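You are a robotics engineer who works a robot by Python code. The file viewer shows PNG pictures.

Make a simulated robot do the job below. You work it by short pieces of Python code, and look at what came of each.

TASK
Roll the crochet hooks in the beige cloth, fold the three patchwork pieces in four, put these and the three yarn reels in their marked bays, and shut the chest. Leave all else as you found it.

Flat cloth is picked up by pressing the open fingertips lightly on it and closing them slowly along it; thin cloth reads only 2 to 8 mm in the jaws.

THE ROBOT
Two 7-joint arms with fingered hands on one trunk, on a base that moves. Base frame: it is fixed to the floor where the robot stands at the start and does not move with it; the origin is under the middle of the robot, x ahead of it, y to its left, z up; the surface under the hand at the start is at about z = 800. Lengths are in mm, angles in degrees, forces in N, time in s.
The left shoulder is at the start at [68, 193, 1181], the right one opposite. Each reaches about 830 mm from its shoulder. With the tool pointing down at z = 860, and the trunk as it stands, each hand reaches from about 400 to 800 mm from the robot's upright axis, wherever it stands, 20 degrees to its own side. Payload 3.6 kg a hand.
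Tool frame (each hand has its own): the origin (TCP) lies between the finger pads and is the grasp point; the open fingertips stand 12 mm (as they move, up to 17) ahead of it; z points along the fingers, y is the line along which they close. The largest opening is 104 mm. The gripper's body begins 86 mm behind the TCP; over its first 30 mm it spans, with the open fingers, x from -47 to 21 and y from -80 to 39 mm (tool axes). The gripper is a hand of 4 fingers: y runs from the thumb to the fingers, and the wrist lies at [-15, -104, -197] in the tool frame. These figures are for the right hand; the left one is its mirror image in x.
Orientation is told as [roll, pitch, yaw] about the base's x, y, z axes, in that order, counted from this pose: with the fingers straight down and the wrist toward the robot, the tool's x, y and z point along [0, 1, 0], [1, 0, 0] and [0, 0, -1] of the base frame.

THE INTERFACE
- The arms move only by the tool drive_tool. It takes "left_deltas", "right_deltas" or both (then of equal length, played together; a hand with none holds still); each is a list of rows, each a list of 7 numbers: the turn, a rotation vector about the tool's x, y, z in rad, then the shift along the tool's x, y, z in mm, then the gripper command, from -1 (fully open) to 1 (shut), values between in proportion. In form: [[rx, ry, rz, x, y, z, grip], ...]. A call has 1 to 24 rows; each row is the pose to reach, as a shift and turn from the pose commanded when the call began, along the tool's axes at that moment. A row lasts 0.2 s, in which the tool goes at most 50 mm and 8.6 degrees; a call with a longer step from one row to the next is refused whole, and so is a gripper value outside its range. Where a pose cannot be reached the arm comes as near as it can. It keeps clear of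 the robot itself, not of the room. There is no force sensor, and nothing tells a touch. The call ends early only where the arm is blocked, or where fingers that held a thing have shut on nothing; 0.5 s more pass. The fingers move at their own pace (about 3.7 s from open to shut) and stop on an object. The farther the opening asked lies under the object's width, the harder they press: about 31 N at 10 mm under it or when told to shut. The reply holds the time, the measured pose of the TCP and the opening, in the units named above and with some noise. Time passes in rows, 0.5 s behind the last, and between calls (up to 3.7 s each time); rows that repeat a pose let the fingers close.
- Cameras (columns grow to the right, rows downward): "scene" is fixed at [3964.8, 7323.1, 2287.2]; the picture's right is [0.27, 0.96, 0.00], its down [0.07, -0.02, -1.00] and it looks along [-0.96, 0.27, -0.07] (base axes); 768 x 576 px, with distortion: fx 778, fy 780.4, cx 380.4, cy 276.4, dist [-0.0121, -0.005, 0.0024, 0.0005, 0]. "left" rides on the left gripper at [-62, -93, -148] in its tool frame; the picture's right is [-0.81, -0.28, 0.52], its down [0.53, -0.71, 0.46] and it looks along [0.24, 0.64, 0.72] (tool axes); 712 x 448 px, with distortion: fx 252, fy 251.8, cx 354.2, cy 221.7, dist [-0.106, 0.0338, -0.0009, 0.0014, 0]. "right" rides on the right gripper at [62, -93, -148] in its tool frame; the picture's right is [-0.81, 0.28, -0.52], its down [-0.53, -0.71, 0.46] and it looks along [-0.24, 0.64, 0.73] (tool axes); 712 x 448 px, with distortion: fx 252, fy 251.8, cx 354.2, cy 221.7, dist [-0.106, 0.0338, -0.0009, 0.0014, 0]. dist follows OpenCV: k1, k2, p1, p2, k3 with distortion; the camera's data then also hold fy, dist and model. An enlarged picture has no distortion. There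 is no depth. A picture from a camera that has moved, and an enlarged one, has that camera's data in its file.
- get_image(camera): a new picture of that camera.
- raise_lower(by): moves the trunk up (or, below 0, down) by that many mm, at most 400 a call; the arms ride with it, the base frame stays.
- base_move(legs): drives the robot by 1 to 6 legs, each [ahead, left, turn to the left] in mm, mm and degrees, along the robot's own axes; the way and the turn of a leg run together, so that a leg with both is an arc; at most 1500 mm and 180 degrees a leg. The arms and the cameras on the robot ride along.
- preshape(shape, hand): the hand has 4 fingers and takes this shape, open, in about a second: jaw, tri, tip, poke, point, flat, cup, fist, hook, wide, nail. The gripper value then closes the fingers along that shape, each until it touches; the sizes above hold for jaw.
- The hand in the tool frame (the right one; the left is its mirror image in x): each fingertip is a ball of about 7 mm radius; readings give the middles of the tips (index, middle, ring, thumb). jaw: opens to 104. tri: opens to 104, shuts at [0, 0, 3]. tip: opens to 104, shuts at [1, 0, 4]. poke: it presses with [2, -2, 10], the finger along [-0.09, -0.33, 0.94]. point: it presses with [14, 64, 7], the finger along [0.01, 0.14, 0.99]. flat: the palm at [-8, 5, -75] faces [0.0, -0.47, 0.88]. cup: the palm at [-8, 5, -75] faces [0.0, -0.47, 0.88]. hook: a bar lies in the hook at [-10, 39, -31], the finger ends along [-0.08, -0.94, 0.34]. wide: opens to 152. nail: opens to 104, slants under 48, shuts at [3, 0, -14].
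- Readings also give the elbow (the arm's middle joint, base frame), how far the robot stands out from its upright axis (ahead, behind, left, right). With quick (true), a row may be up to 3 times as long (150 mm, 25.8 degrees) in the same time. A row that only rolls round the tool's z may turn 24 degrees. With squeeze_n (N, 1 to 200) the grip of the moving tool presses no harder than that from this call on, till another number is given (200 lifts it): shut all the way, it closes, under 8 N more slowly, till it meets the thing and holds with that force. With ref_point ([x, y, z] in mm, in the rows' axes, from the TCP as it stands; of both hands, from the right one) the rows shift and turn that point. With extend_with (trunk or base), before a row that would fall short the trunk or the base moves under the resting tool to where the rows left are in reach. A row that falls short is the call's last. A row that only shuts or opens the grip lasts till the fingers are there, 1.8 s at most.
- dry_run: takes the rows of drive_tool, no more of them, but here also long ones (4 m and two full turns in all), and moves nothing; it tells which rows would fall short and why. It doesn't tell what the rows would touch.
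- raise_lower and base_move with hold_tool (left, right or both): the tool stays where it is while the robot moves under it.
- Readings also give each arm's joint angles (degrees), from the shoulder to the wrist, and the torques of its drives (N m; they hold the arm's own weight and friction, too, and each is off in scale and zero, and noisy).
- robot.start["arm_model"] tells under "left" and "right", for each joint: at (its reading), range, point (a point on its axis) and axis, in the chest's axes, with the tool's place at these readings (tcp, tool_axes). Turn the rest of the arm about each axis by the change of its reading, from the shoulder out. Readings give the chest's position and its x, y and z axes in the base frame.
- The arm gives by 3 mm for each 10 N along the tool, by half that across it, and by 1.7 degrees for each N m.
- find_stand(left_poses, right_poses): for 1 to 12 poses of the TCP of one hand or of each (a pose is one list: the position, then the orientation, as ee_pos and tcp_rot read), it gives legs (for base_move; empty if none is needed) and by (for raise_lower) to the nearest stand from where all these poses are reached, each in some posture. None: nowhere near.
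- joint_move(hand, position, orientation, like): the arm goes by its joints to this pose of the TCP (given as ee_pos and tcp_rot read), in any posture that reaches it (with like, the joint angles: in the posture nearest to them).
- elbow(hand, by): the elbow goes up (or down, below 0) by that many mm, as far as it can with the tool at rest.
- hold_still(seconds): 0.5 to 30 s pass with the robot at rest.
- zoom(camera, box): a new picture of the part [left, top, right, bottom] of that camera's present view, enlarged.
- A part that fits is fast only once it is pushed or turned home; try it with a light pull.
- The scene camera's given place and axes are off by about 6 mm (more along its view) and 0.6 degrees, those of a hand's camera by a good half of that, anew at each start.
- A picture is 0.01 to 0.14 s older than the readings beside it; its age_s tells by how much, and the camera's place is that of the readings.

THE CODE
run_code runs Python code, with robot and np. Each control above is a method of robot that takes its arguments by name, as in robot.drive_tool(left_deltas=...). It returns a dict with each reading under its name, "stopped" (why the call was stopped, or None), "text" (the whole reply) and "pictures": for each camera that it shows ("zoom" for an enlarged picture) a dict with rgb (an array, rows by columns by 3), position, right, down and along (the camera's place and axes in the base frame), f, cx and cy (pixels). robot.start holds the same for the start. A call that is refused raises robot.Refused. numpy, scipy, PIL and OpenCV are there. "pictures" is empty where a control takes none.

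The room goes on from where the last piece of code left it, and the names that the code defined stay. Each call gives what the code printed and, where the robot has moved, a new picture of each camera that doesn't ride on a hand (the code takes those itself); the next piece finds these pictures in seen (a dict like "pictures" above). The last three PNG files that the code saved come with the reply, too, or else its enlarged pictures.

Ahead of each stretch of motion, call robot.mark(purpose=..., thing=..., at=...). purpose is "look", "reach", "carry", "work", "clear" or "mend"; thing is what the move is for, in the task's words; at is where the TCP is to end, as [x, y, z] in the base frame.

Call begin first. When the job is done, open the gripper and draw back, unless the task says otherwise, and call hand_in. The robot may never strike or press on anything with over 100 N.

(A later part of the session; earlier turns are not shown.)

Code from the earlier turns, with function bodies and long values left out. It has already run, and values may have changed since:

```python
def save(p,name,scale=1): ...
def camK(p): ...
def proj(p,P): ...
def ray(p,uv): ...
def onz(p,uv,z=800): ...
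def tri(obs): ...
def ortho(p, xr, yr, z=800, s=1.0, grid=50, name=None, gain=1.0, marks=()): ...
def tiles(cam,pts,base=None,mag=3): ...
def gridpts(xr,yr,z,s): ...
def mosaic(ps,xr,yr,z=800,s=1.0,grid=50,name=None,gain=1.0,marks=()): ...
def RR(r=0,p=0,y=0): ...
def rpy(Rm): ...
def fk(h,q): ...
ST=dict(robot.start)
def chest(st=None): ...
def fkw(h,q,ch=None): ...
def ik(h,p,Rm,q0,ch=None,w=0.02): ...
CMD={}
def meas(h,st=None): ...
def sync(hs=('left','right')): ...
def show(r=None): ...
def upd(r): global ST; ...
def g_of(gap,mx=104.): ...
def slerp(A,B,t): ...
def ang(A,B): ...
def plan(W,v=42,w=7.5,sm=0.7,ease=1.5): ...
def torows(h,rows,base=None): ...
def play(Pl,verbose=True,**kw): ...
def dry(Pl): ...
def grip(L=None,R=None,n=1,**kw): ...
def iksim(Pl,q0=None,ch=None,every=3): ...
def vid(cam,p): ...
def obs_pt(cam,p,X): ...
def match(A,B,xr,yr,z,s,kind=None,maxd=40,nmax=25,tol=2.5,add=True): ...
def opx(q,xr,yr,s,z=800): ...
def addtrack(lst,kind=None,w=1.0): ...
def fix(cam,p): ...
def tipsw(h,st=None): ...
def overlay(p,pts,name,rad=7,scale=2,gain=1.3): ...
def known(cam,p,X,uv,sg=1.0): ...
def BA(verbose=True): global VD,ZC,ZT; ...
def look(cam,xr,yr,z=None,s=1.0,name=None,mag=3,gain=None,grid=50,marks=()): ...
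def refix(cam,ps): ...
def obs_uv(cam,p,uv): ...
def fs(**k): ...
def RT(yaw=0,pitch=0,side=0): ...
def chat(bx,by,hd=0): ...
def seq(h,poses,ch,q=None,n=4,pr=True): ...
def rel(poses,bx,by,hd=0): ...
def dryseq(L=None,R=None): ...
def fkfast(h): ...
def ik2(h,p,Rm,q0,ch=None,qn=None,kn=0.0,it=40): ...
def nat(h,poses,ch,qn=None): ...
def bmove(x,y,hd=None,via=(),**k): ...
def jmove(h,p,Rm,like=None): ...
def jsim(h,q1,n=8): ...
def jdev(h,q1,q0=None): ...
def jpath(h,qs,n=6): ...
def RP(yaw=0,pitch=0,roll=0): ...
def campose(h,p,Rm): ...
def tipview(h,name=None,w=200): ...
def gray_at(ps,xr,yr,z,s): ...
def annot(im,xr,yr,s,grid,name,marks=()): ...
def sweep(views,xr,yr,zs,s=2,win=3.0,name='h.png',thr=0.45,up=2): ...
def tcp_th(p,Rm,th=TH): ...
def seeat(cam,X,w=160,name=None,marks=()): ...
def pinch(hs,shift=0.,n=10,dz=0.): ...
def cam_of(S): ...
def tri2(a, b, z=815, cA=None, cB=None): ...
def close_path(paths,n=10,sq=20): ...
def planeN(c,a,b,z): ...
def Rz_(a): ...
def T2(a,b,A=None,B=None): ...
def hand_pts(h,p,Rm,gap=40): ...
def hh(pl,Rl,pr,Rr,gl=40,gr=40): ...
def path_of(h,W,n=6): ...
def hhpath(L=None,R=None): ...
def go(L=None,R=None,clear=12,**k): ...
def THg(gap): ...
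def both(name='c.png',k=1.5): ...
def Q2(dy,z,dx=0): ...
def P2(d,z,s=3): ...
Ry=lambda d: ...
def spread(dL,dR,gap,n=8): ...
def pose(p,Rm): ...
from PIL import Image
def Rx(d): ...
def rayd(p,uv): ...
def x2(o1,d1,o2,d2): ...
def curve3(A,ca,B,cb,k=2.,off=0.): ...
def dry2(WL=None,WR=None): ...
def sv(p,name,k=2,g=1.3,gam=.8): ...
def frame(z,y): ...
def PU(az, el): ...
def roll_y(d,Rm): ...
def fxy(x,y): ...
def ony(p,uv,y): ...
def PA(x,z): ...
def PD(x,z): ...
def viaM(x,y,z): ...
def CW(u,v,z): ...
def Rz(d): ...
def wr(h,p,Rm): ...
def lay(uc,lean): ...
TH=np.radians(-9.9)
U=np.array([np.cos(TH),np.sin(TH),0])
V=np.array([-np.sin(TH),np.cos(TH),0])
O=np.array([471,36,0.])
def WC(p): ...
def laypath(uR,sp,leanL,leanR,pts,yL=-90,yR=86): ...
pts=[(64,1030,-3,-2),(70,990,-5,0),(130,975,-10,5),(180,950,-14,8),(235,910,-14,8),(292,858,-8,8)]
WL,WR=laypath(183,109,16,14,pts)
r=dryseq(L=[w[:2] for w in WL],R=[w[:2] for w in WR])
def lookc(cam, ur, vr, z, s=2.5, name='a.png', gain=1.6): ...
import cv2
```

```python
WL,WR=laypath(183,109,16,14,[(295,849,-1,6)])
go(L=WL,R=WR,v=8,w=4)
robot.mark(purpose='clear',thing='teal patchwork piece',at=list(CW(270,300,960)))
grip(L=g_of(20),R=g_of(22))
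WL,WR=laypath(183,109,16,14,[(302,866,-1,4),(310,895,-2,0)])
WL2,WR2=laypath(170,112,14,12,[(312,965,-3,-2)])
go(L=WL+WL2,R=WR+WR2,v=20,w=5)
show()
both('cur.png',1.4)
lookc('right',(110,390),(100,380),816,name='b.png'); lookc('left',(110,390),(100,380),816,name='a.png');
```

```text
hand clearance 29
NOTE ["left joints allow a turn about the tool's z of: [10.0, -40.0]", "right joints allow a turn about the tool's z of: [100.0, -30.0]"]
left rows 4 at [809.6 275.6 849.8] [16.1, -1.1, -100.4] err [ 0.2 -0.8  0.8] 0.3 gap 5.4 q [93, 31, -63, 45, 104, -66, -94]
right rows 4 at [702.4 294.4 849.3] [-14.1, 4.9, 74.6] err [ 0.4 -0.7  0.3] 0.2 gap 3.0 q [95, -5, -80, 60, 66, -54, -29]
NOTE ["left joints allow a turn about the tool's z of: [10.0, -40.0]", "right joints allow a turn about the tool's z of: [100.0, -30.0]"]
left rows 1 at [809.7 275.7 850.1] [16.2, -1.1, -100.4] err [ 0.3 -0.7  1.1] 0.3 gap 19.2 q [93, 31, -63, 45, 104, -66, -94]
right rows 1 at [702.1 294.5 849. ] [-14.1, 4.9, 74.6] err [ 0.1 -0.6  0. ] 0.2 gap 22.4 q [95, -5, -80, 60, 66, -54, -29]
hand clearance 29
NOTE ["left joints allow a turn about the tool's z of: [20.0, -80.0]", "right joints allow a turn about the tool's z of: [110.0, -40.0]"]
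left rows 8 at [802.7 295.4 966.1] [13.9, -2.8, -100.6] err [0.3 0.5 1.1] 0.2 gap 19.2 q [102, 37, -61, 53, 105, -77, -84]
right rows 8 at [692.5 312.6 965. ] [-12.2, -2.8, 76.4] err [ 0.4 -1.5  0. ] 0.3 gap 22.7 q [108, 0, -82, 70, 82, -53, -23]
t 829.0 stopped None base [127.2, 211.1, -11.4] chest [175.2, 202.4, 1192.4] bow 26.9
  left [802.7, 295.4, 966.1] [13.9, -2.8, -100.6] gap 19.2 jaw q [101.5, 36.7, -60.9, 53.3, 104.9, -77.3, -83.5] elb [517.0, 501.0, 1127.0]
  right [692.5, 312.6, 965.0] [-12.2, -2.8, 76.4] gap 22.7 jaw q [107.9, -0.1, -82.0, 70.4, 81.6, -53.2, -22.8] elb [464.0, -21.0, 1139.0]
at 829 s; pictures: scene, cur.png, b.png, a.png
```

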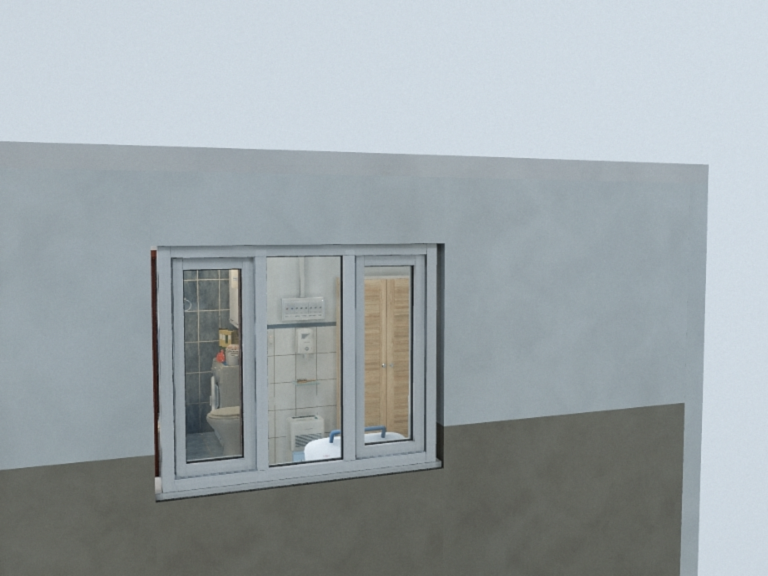

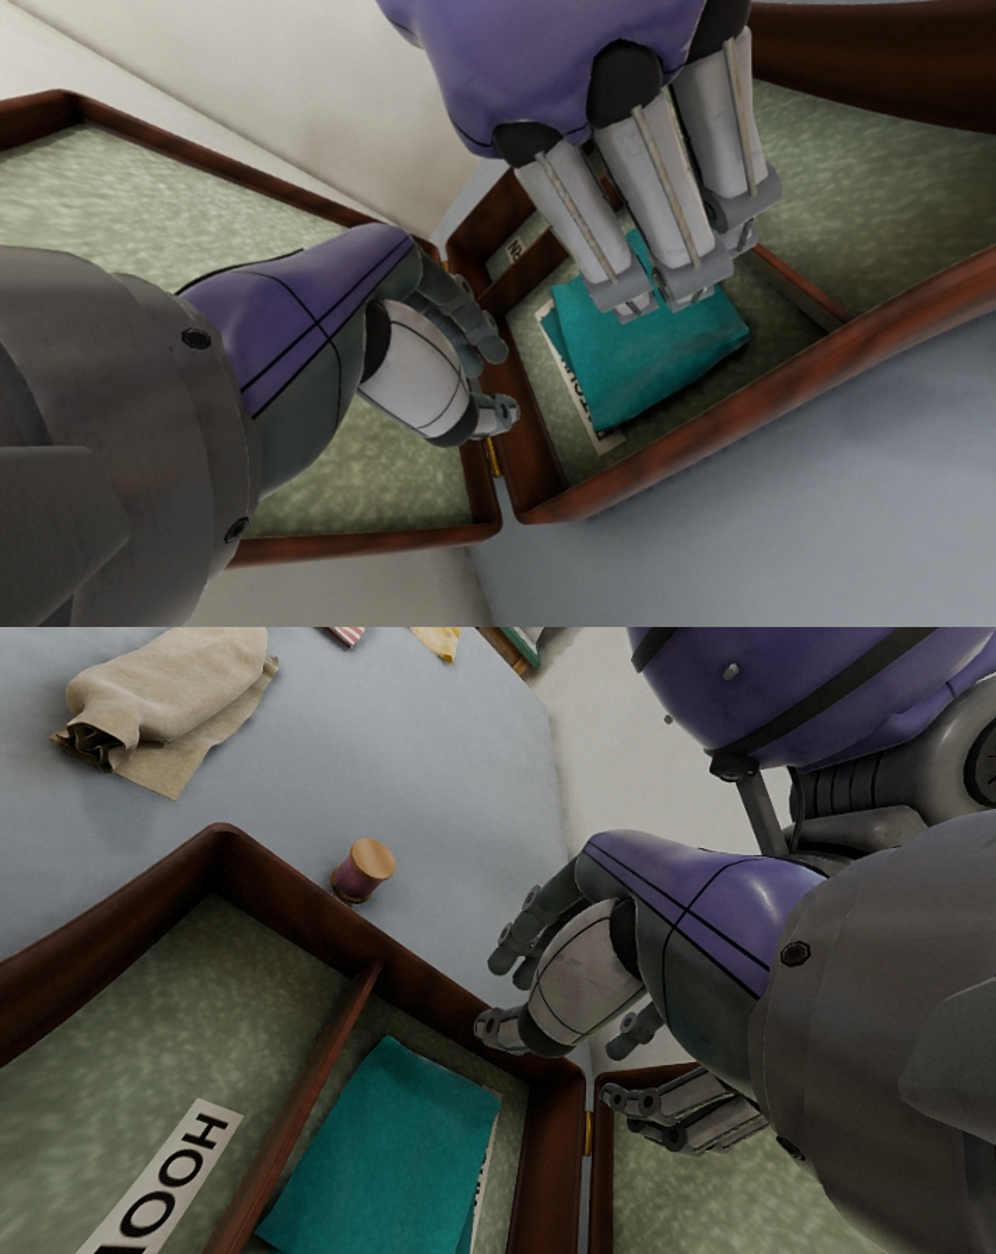

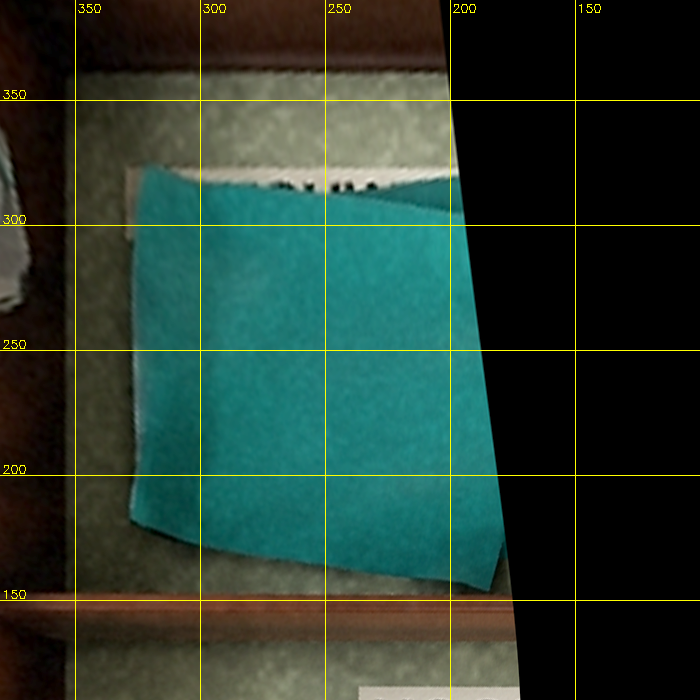

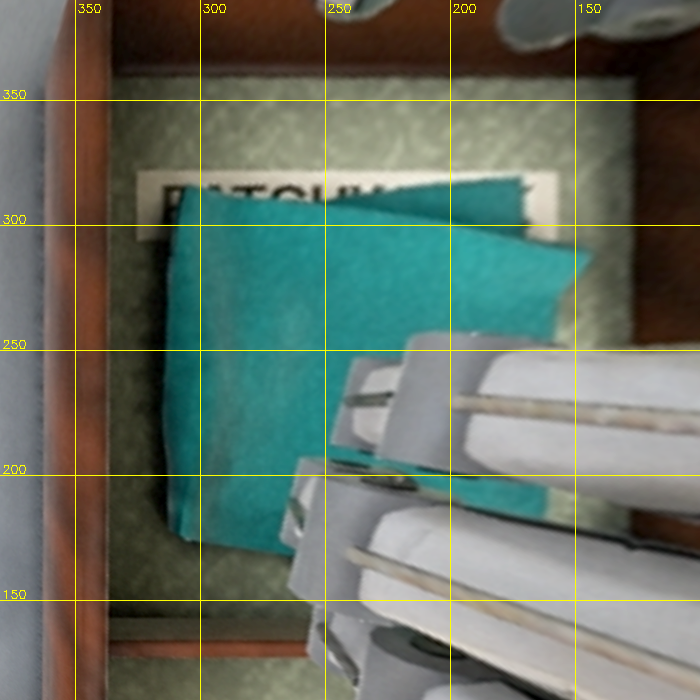

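```python
g=g_of(66)
RLr=RT(-8,-4); RRr=RT(-25,-4)
pL,RLc=CMD['left']; pR,RRc=CMD['right']
WL=[(np.array([770,360,975.]),slerp(RLc,RLr,.3),g),(np.array([690,440,960.]),slerp(RLc,RLr,.75),g),(np.array([622,457,915.]),RLr,g)]
WR=[(np.array([640,170,985.]),slerp(RRc,RRr,.35),g),(np.array([580,-50,975.]),slerp(RRc,RRr,.75),g),(np.array([548,-195,915.]),RRr,g)]
r=dryseq(L=[w[:2] for w in WL],R=[w[:2] for w in WR])
go(L=WL,R=WR,test=True)
```

```text
every row is in reach
hand clearance 32
rows 16
every row is in reach
left fingertips at the last pose, as now bent (base frame): [[639.0, 449.0, 913.0], [641.0, 466.0, 913.0], [643.0, 483.0, 917.0], [606.0, 460.0, 911.0]]
right fingertips at the last pose, as now bent (base frame): [[567.0, -198.0, 912.0], [561.0, -214.0, 912.0], [553.0, -228.0, 916.0], [531.0, -188.0, 910.0]]
at 829 s; pictures: scene
```

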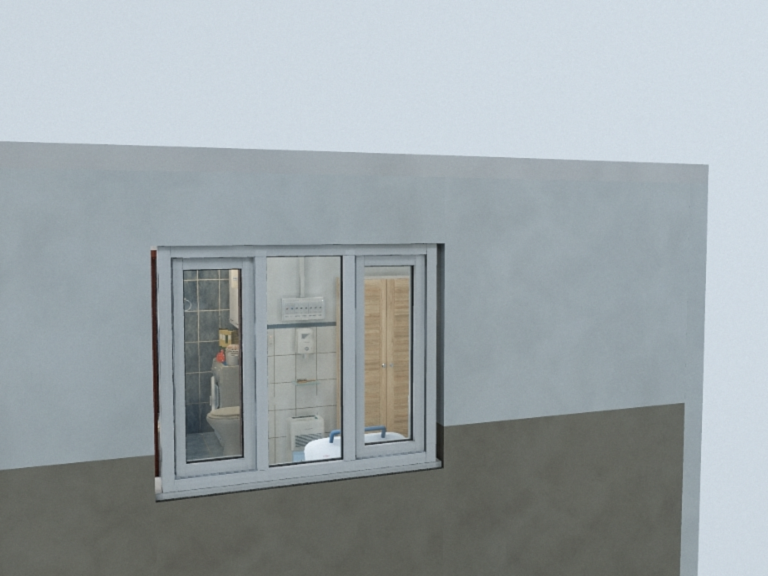

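```python
robot.mark(purpose='reach',thing='pink and blue yarn reels',at=[634,455,843])
go(L=WL,R=WR,v=42,w=8)
show()
both('cur.png',1.2)
SA=look('left',(574,694),(395,515),z=851,s=5,grid=20,name='a.png')
SB=look('right',(500,620),(-263,-143),z=851,s=5,grid=20,name='b.png')
```

```text
NOTE ["left joints allow a turn about the tool's z of: [210.0, -120.0]", "right joints allow a turn about the tool's z of: [110.0, -220.0]"]
left rows 16 at [622.2 456.8 916.1] [0.0, -4.1, -7.8] err [ 0.2 -0.2  1.1] 0.2 gap 64.8 q [79, 91, -70, 131, 43, -51, 61]
right rows 16 at [ 547.7 -195.5  914.8] [0.2, -4.0, -24.9] err [-0.3 -0.5 -0.2] 0.2 gap 64.0 q [92, 78, -79, 124, 40, -64, 72]
t 832.7 stopped None base [127.2, 211.1, -11.4] chest [175.3, 202.3, 1192.1] bow 26.9
  left [622.2, 456.8, 916.1] [0.0, -4.1, -7.8] gap 64.8 jaw q [79.4, 91.1, -69.8, 130.6, 42.7, -50.7, 61.4] elb [313.0, 689.9, 1178.0]
  right [547.7, -195.5, 914.8] [0.2, -4.0, -24.9] gap 64.0 jaw q [92.4, 77.6, -78.8, 123.5, 39.7, -64.5, 71.7] elb [185.0, -300.0, 1149.0]
at 833 s; pictures: scene, cur.png, a.png, b.png
```

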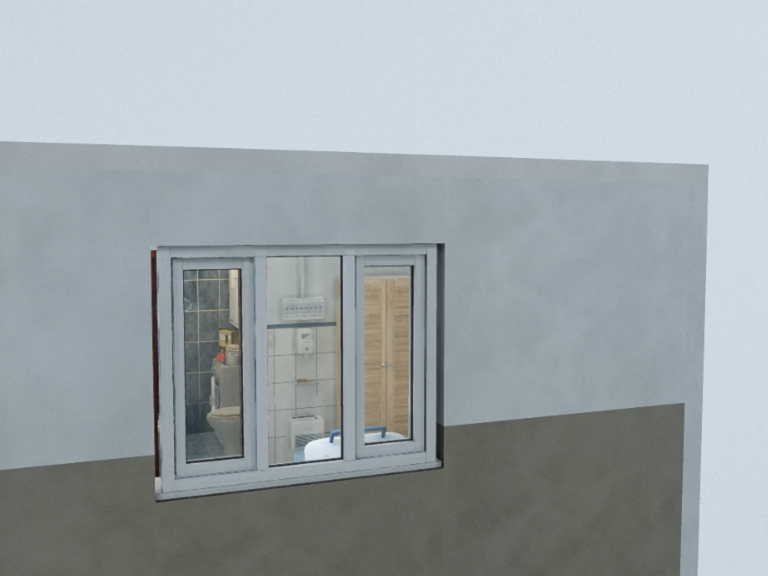

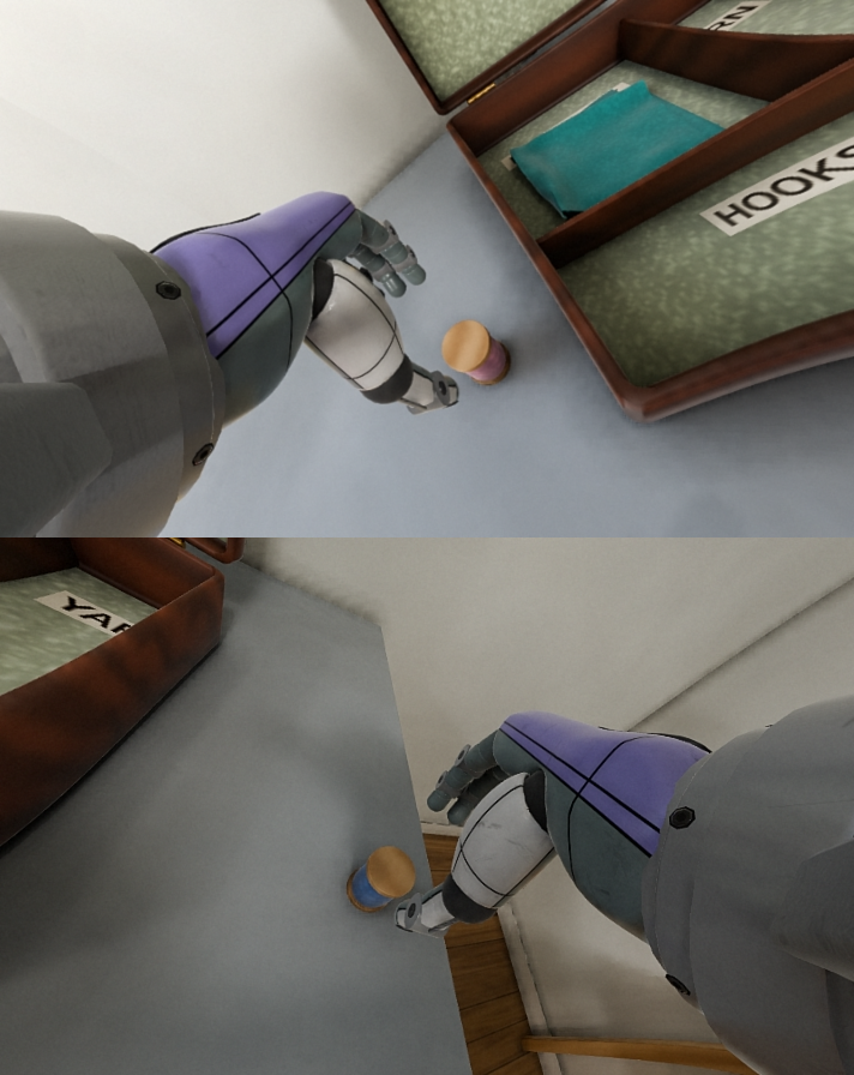

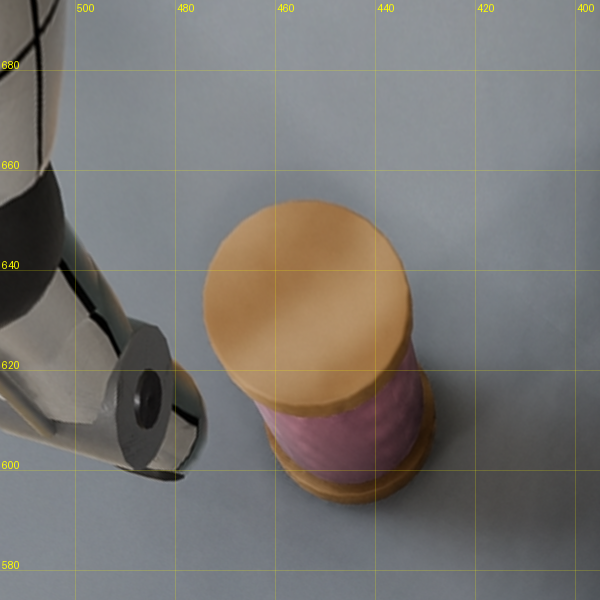

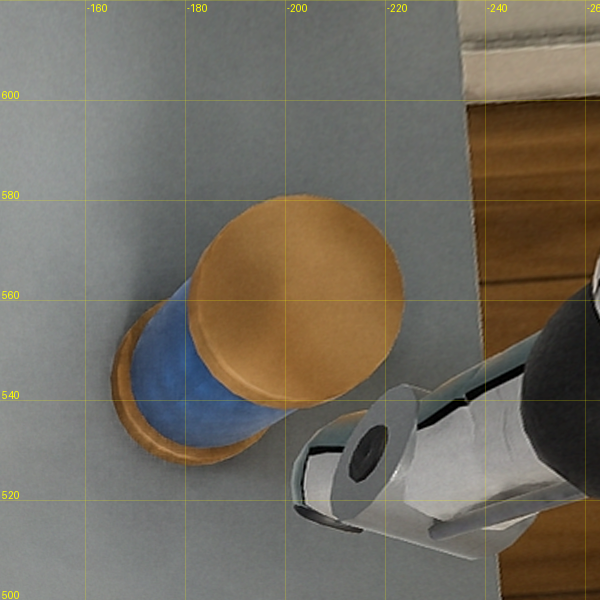

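```python
PLg=np.array([633.5,453.5,840.])-RLr[:,0]*2.5; PRg=np.array([560.5,-203,840.])+RRr[:,0]*2.5
go(L=[(PLg+[-1,0,35],RLr,g_of(60)),(PLg,RLr,g_of(60))],R=[(PRg+[-1,0,35],RRr,g_of(60)),(PRg,RRr,g_of(60))],v=22)
grip(L=1.0,R=1.0,squeeze_n=12)
show(); print(ST['left_fingertips'],ST['right_fingertips'])
both('cur.png',1.2)
```

```text
NOTE ["left joints allow a turn about the tool's z of: [20.0, -120.0]", "right joints allow a turn about the tool's z of: [120.0, -30.0]"]
left rows 6 at [633.8 451.1 840.5] [0.0, -4.0, -7.9] err [0.6 0.1 0.5] 0.1 gap 59.7 q [72, 84, -74, 123, 28, -46, 69]
right rows 6 at [ 561.4 -201.2  839.3] [0.2, -4.0, -24.9] err [-0.2 -0.5 -0.7] 0.2 gap 59.1 q [87, 72, -85, 114, 29, -56, 78]
NOTE ["left joints allow a turn about the tool's z of: [20.0, -120.0]", "right joints allow a turn about the tool's z of: [120.0, -30.0]"]
left rows 1 at [633.9 451.1 840.8] [0.0, -4.1, -7.9] err [0.7 0.1 0.8] 0.1 gap 33.2 q [72, 84, -74, 123, 28, -46, 69]
right rows 1 at [ 561.5 -201.2  839.7] [0.2, -4.0, -24.9] err [-0.1 -0.5 -0.3] 0.2 gap 33.5 q [87, 72, -85, 115, 30, -56, 78]
t 836.3 stopped None base [127.2, 211.1, -11.4] chest [175.4, 202.3, 1191.4] bow 27.0
  left [633.9, 451.1, 840.8] [0.0, -4.1, -7.9] gap 33.2 jaw q [72.1, 83.5, -74.0, 122.7, 28.4, -45.6, 69.1] elb [339.0, 679.0, 1143.0]
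  right [561.5, -201.2, 839.7] [0.2, -4.0, -24.9] gap 33.5 jaw q [87.3, 72.1, -85.1, 114.6, 29.5, -56.4, 77.5] elb [206.0, -294.0, 1123.0]
[[-6.0, 23.1, 4.4], [11.4, 23.4, 3.3], [27.3, 17.6, -0.5], [-0.1, -26.9, 3.3]] [[5.4, 24.4, 4.2], [-11.8, 23.8, 4.3], [-28.1, 18.5, 0.0], [0.3, -26.2, 2.8]]
at 836 s; pictures: scene, cur.png
```

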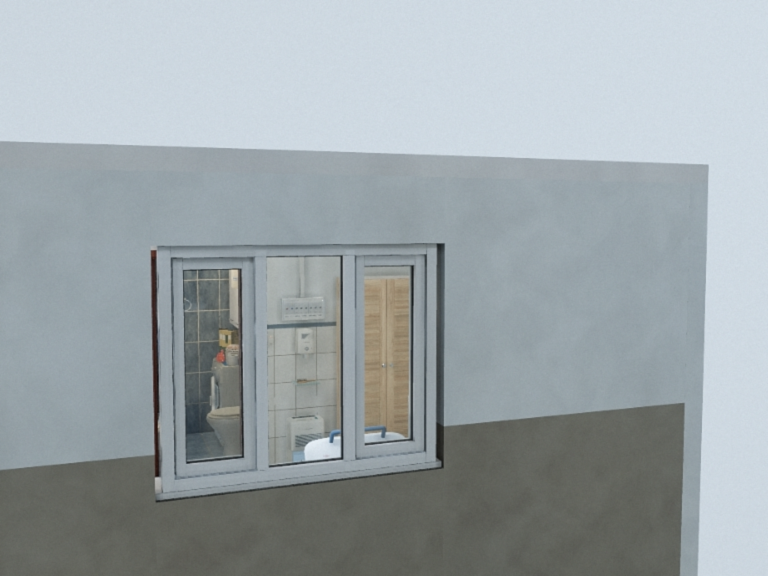

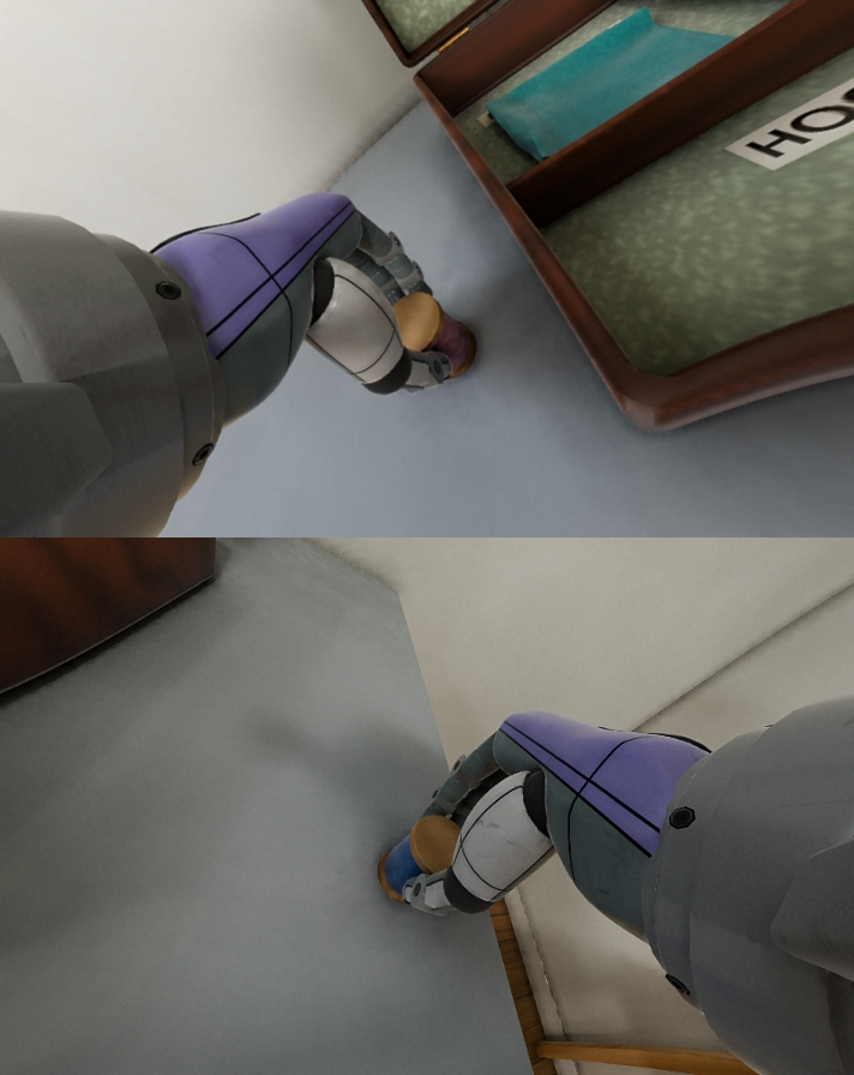

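```python
RRy=RT(-10,-4); RLy=RT(-14,-4)
Pb=CW(305,50,0)+RRy[:,0]*2.5
WR=[(PRg+[0,0,70],RRr,None),(np.array([660,-90,950.]),slerp(RRr,RRy,.5),None),(Pb+[-35,5,945],RRy,None)]
WL=[(PLg+[0,0,70],RLr,None),(np.array([660,400,945.]),RLr,None),(np.array([700,300,950.]),RLy,None)]
r=dryseq(L=[w[:2] for w in WL],R=[w[:2] for w in WR])
dry2(None,WR+[(Pb+[0,0,853],RRy,None)])
robot.mark(purpose='carry',thing='blue yarn reel',at=list(Pb+[0,0,853]))
go(L=WL,R=WR,v=36)
show()
both('cur.png',1.2)
Y1=lookc('right',(110,390),(-20,260),813,name='b.png'); Y2=lookc('left',(110,390),(-20,260),813,name='a.png')
```

```text
every row is in reach
every row is in reach
NOTE ["left joints allow a turn about the tool's z of: [200.0, -120.0]", "right joints allow a turn about the tool's z of: [90.0, -100.0]"]
left rows 13 at [700.8 299.6 950.5] [0.0, -3.8, -13.8] err [ 0.8 -0.4  0.5] 0.3 gap 32.7 q [93, 57, -69, 117, 45, -72, 57]
right rows 13 at [745.3  40.1 944.8] [0.2, -4.2, -10.0] err [-0.2 -0.2 -0.2] 0.3 gap 33.5 q [105, 26, -82, 88, 43, -72, 64]
t 839.4 stopped None base [127.1, 211.1, -11.4] chest [175.4, 202.4, 1191.5] bow 27.0
  left [700.8, 299.6, 950.5] [0.0, -3.8, -13.8] gap 32.7 jaw q [92.9, 57.3, -68.7, 116.6, 45.4, -72.4, 57.1] elb [454.0, 596.0, 1114.0]
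  right [745.3, 40.1, 944.8] [0.2, -4.2, -10.0] gap 33.5 jaw q [105.2, 26.0, -81.8, 87.5, 42.9, -72.2, 64.5] elb [416.0, -154.0, 1127.0]
at 839 s; pictures: scene, cur.png, b.png, a.png
```

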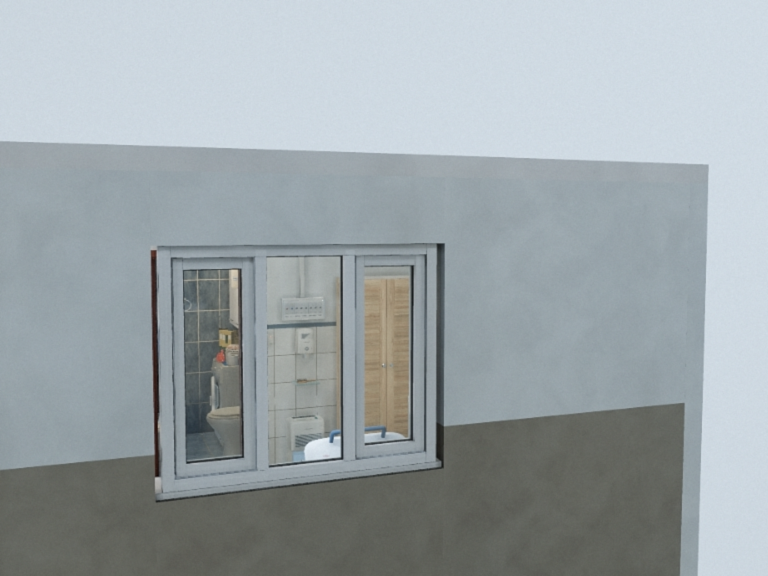

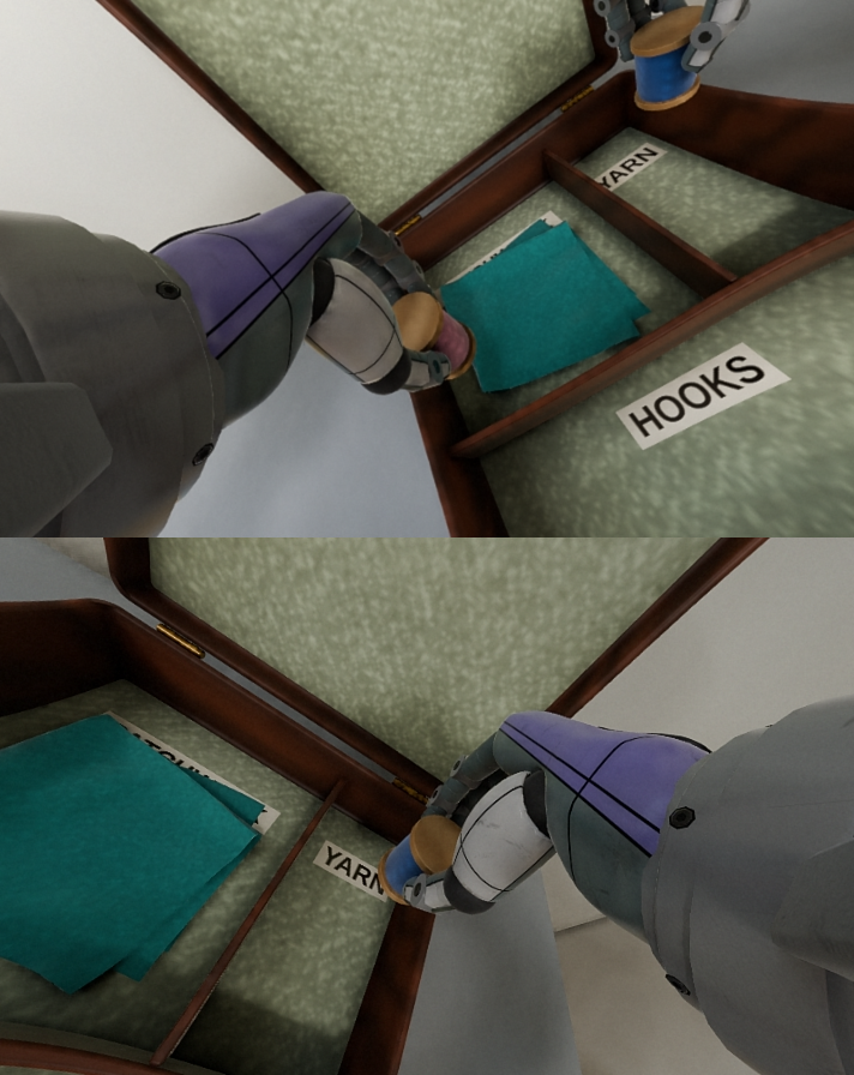

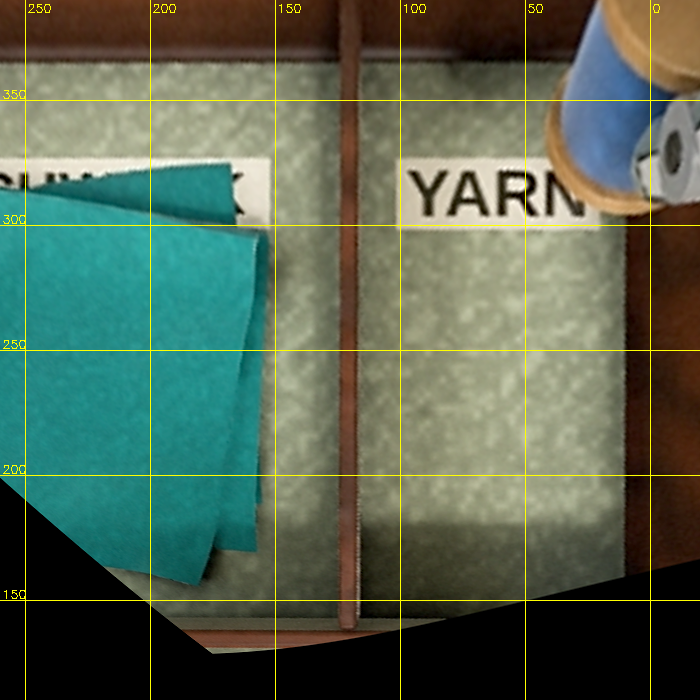

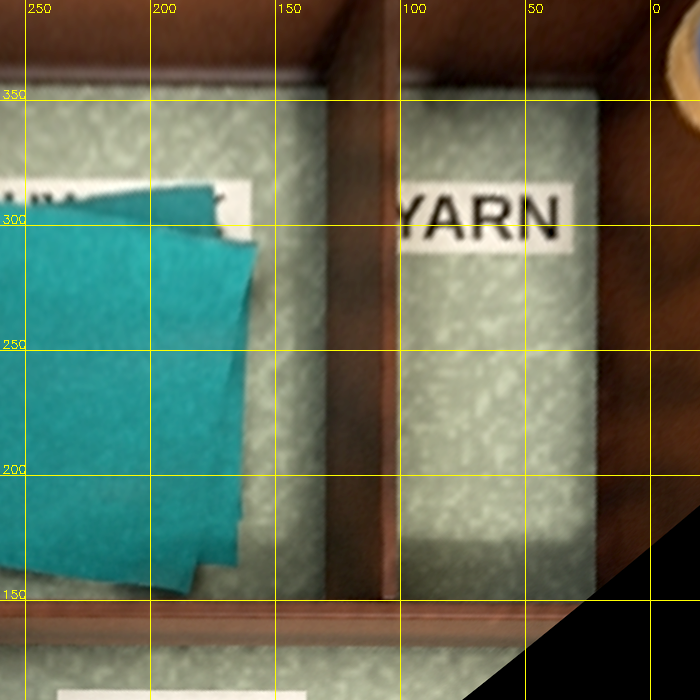

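```python
def lookc(cam,ur,vr,z,s=2.5,name='a.png',gain=1.6,p=None):
    if p is None: p=fix(cam,robot.get_image(camera=cam)['pictures'][cam])
    us=np.arange(ur[1],ur[0],-1/s); vs=np.arange(vr[1],vr[0],-1/s)
    G=O[None,None]+us[:,None,None]*U+vs[None,:,None]*V+np.array([0,0,z])
    uv=proj(p,G.reshape(-1,3)).reshape(len(us),len(vs),-1)[...,:2].astype(np.float32)
    im=cv2.remap(p['rgb'],uv[...,0],uv[...,1],cv2.INTER_CUBIC)
    im=np.ascontiguousarray(np.clip((im/255.)**.8*255*gain/1.3,0,255).astype(np.uint8))
    for u in range(-100,500,50):
        if ur[0]<u<ur[1]: r=int((ur[1]-u)*s); cv2.line(im,(0,r),(im.shape[1],r),(255,255,0),1); cv2.putText(im,str(u),(2,r-2),0,.4,(255,255,0),1)
    for v in range(-100,500,50):
        if vr[0]<v<vr[1]: c=int((vr[1]-v)*s); cv2.line(im,(c,0),(c,im.shape[0]),(255,255,0),1); cv2.putText(im,str(v),(c+2,12),0,.4,(255,255,0),1)
    Image.fromarray(im).save(name); return p
Y1=lookc('right',(110,390),(-20,260),813,name='b.png'); Y2=lookc('left',(110,390),(-20,260),813,name='a.png')
print(WC(Y1['position']),WC(Y2['position']))
```

```text
[ 160.96627013  111.83523275 1081.21881191] [  74.06198206  240.6042568  1093.45959656]
at 839 s; pictures: b.png, a.png
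```

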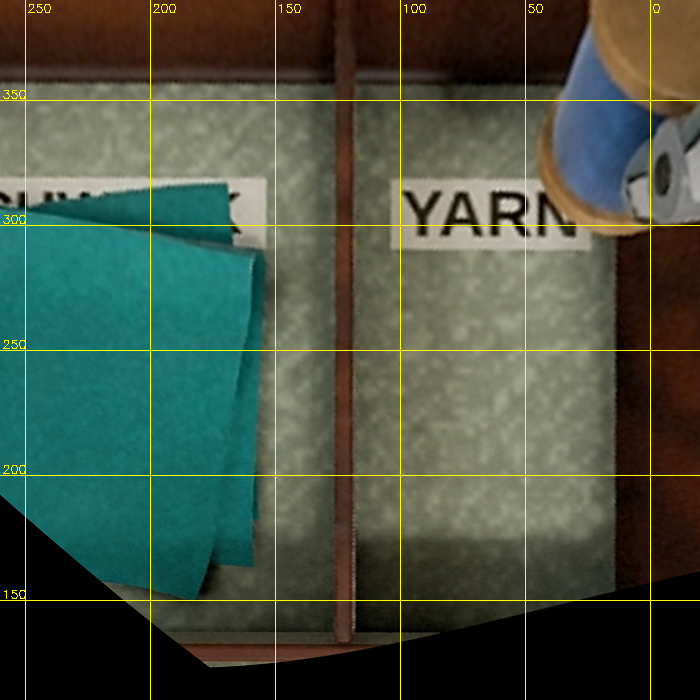

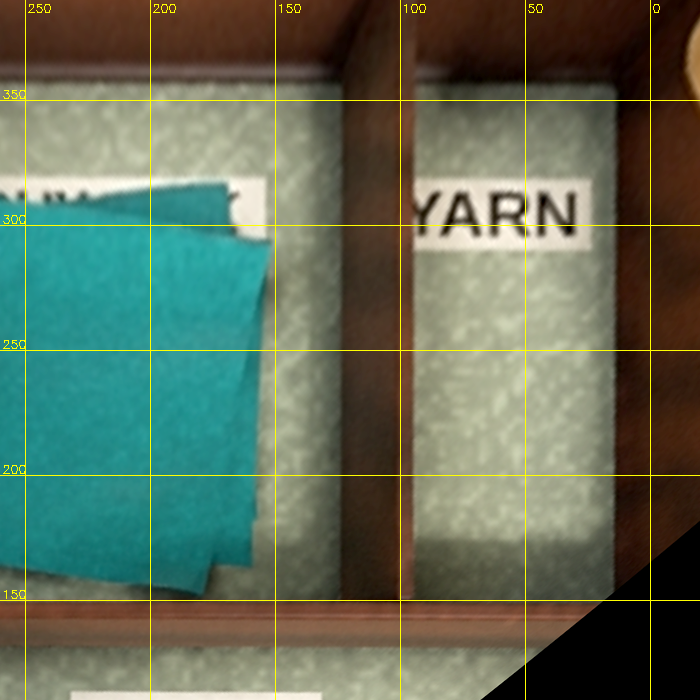

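```python
Pb=CW(305,54,0)+RRy[:,0]*2.5
WR=[(Pb+[-3,0,910],RRy,None),(Pb+[0,0,875],RRy,None),(Pb+[0,0,852],RRy,None)]
if dry2(None,WR):
    go(R=WR,v=18)
    print(ST['right_finger_gap'])
    tipview('right',name='t.png',w=260)
```

```text
every row is in reach
NOTE ["right joints allow a turn about the tool's z of: [60.0, -70.0]"]
right rows 8 at [781.6  38.5 851.9] [0.1, -4.1, -10.0] err [ 0.4 -0.7 -0.1] 0.1 gap 33.5 q [98, 18, -85, 69, 38, -59, 62]
33.5
at 841 s; pictures: scene, t.png
```

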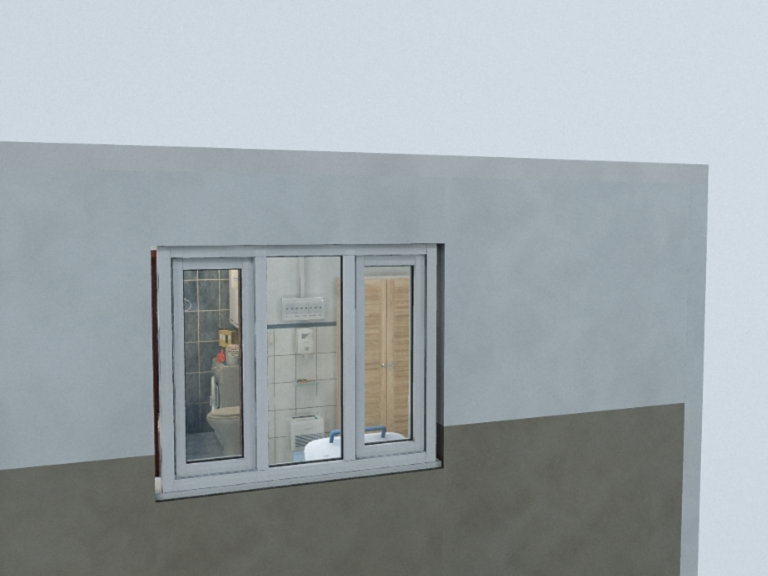

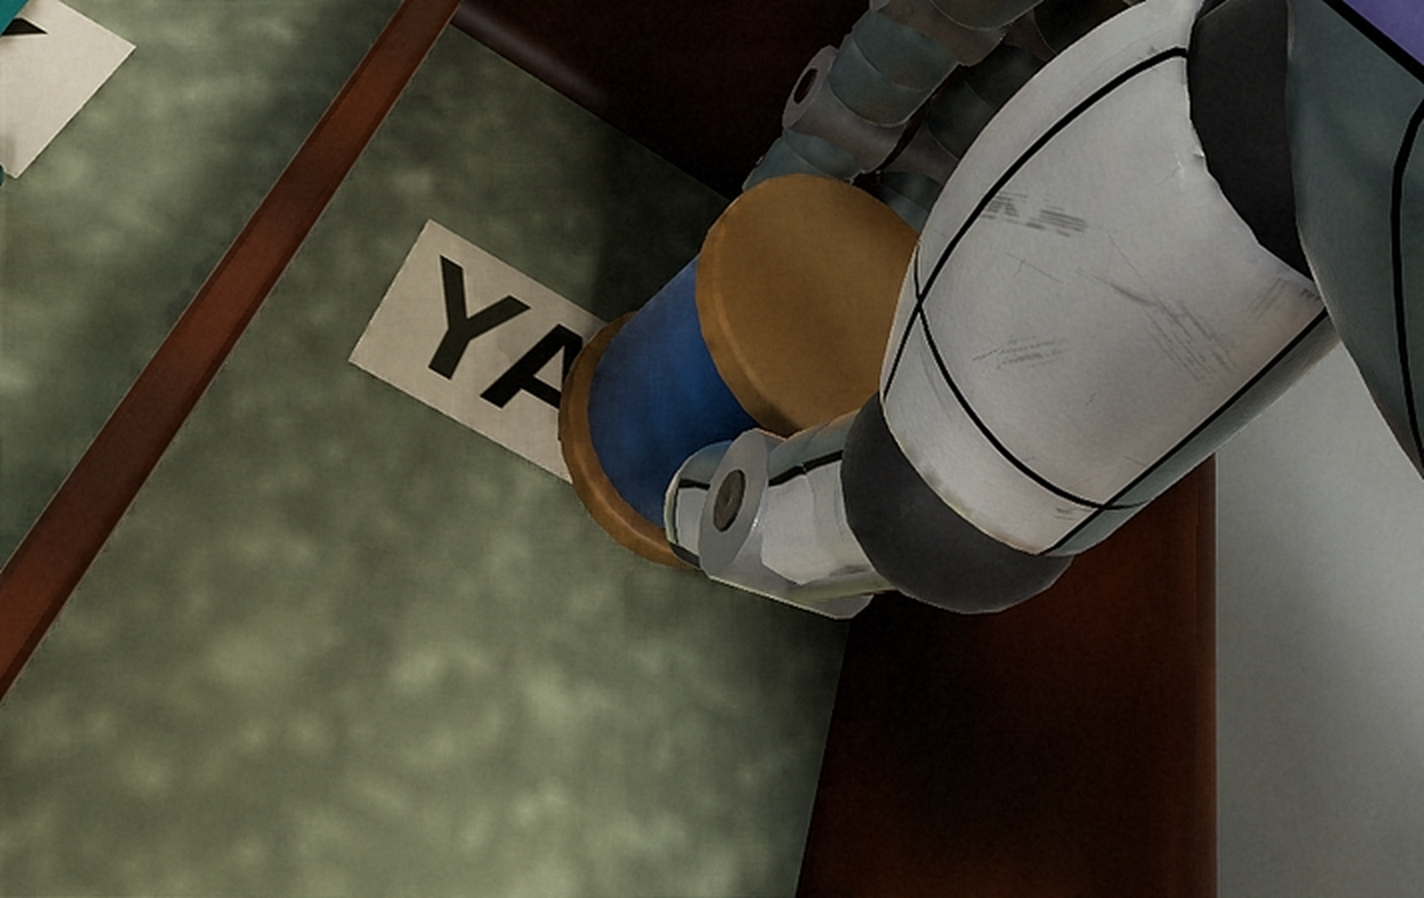

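```python
robot.mark(purpose='clear',thing='blue yarn reel',at=[620,-130,960])
go(R=[(Pb+[0,0,850.8],RRy,None)],v=4)
grip(R=g_of(50))
go(R=[(Pb+[0,0,900],RRy,None)],v=18)
Pp=CW(246,79,0)-RLy[:,0]*2.5
WR=[(Pb+[-50,-40,935],RRy,None),(np.array([640,-110,950.]),RT(0,-6),None),(np.array([600,-150,960.]),RT(10,-8),None)]
pL,_=CMD['left']
WL=[(pL+[3,-25,0],RLy,None),(Pp+[-10,70,945],RLy,None),(Pp+[-3,0,915],RLy,None)]
r=dryseq(L=[w[:2] for w in WL]+[(Pp+[0,0,852],RLy)],R=[w[:2] for w in WR]+[WR[-1][:2]])
if 'every row is in reach' in r['text']:
    robot.mark(purpose='carry',thing='pink yarn reel',at=list(Pp+[0,0,852]))
    go(L=WL,R=WR,v=36)
    both('cur.png',1.2)
    lookc('right',(110,390),(-20,260),864,name='b.png'); lookc('left',(110,390),(-20,260),864,name='a.png')
```

```text
NOTE ["right joints allow a turn about the tool's z of: [60.0, -70.0]"]
right rows 1 at [781.6  38.6 851.4] [0.2, -4.1, -10.0] err [ 0.4 -0.6  0.6] 0.2 gap 33.2 q [98, 18, -85, 69, 38, -58, 62]
NOTE ["right joints allow a turn about the tool's z of: [60.0, -70.0]"]
right rows 1 at [780.5  38.8 850.7] [0.2, -4.2, -10.2] err [-0.7 -0.4 -0.1] 0.3 gap 49.4 q [98, 18, -85, 69, 37, -59, 63]
NOTE ["right joints allow a turn about the tool's z of: [70.0, -80.0]"]
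right rows 5 at [781.3  38.5 900. ] [0.2, -4.1, -10.0] err [ 0.1 -0.7  0. ] 0.2 gap 50.2 q [102, 20, -82, 73, 41, -64, 60]
every row is in reach
NOTE ["left joints allow a turn about the tool's z of: [100.0, -80.0]", "right joints allow a turn about the tool's z of: [150.0, -180.0]"]
left rows 10 at [723.4  68.4 915.4] [0.0, -3.9, -13.8] err [ 0.1 -0.7  0.4] 0.2 gap 32.7 q [97, 16, -76, 86, 33, -79, 66]
right rows 10 at [ 599.7 -150.6  959.9] [0.0, -8.2, 9.7] err [-0.3 -0.6 -0.1] 0.4 gap 50.2 q [101, 74, -80, 114, 66, -45, 27]
at 848 s; pictures: scene, cur.png, b.png, a.png
```

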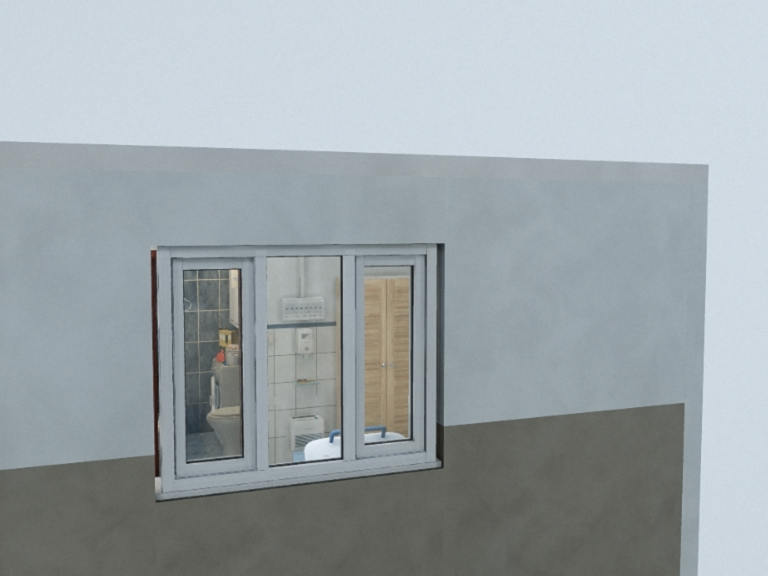

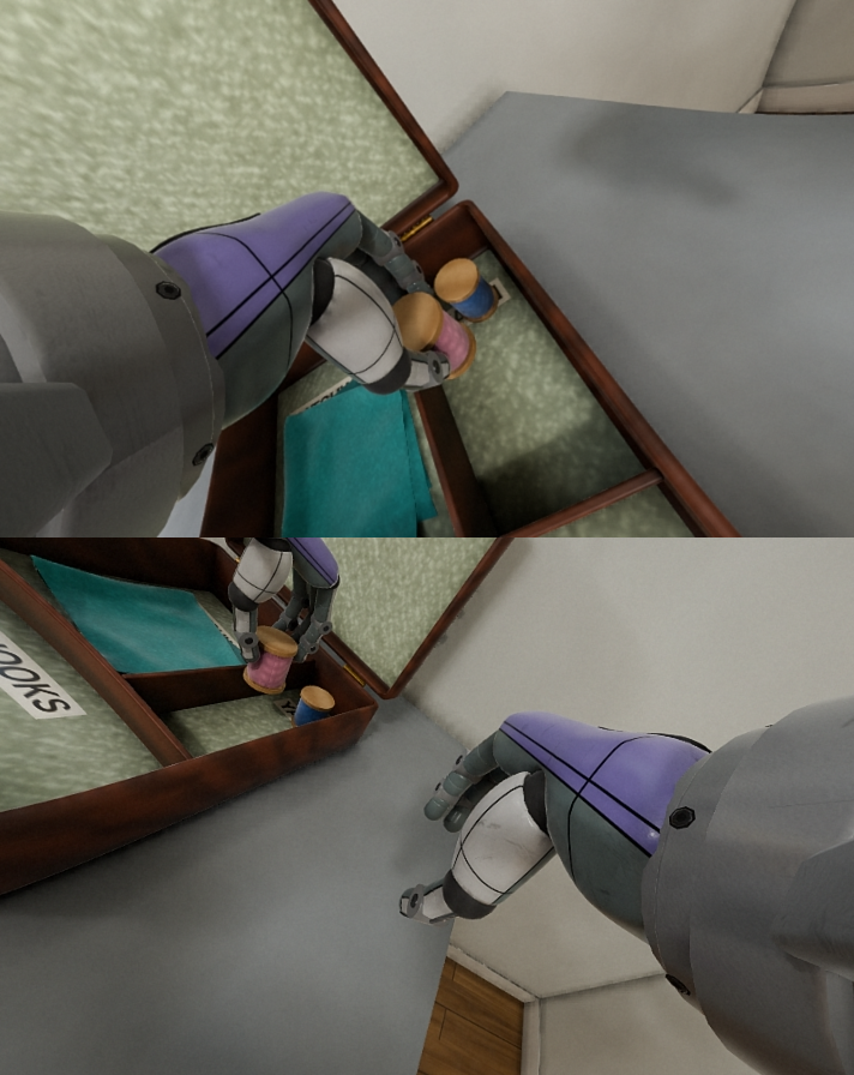

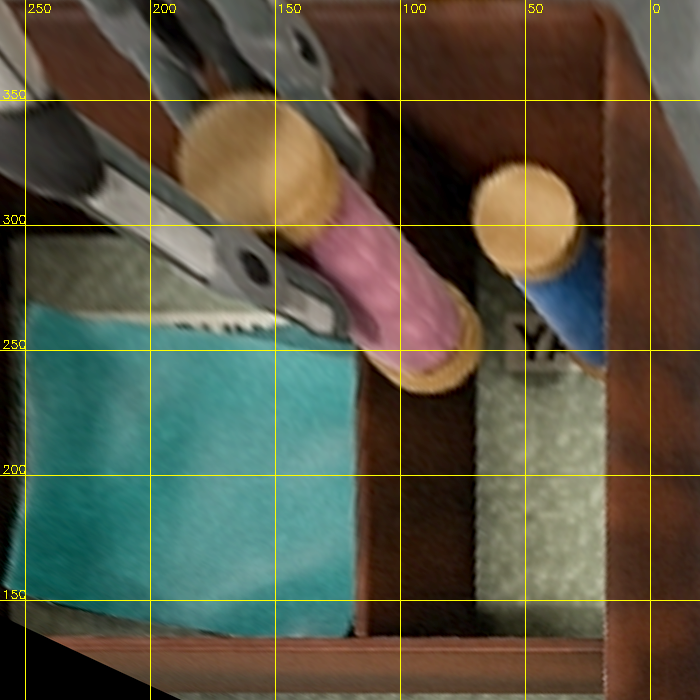

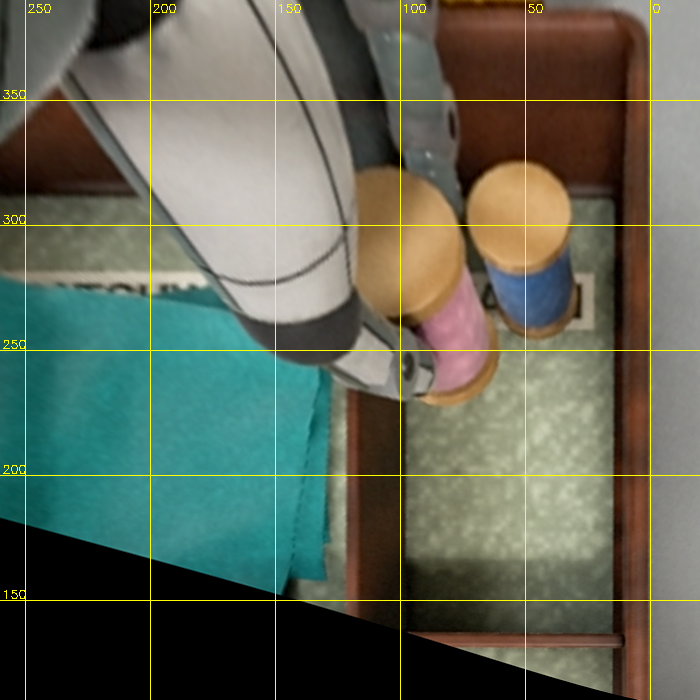

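```python
Pp=CW(243,80,0)-RLy[:,0]*2.5
go(L=[(Pp+[0,0,875],RLy,None),(Pp+[0,0,851.5],RLy,None)],v=16)
robot.mark(purpose='clear',thing='pink yarn reel',at=list(Pp+[0,0,920]))
grip(L=g_of(48))
go(L=[(Pp+[0,0,900],RLy,None)],v=18)
RLg=RT(35,-4); g=g_of(64)
WL=[(Pp+[-30,50,945],RLy,g),(np.array([570,400,960.]),RT(10,-4),g),(np.array([440,640,945.]),RT(30,-4),g),(np.array([386,713,915.]),RLg,g)]
dry2(WL+[(np.array([395,720,840.]),RLg,g)])
lookc('left',(110,390),(-20,260),864,name='a.png');
```

```text
NOTE ["left joints allow a turn about the tool's z of: [100.0, -80.0]"]
left rows 6 at [723.7  70.4 852.4] [0.0, -3.9, -13.8] err [ 0.2 -0.2  0.9] 0.2 gap 32.7 q [91, 15, -78, 82, 27, -72, 67]
NOTE ["left joints allow a turn about the tool's z of: [100.0, -80.0]"]
left rows 1 at [723.7  70.5 852.4] [0.0, -3.9, -13.8] err [ 0.2 -0.1  0.9] 0.2 gap 45.9 q [91, 15, -78, 82, 27, -72, 67]
NOTE ["left joints allow a turn about the tool's z of: [100.0, -80.0]"]
left rows 5 at [723.3  70.6 900.3] [0.0, -3.9, -13.8] err [-0.2 -0.   0.3] 0.2 gap 46.2 q [95, 16, -76, 86, 31, -77, 66]
left hand would fall short: row 2, 3, 4, 5 (row 2: joint 4 at its end (1 is at the shoulder); short by 41.0 mm and 3.0 degrees; another posture of the arm reaches the last pose; with extend_with the robot looks for a place from which the rows are in reach)
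at 852 s; pictures: scene, a.png
```

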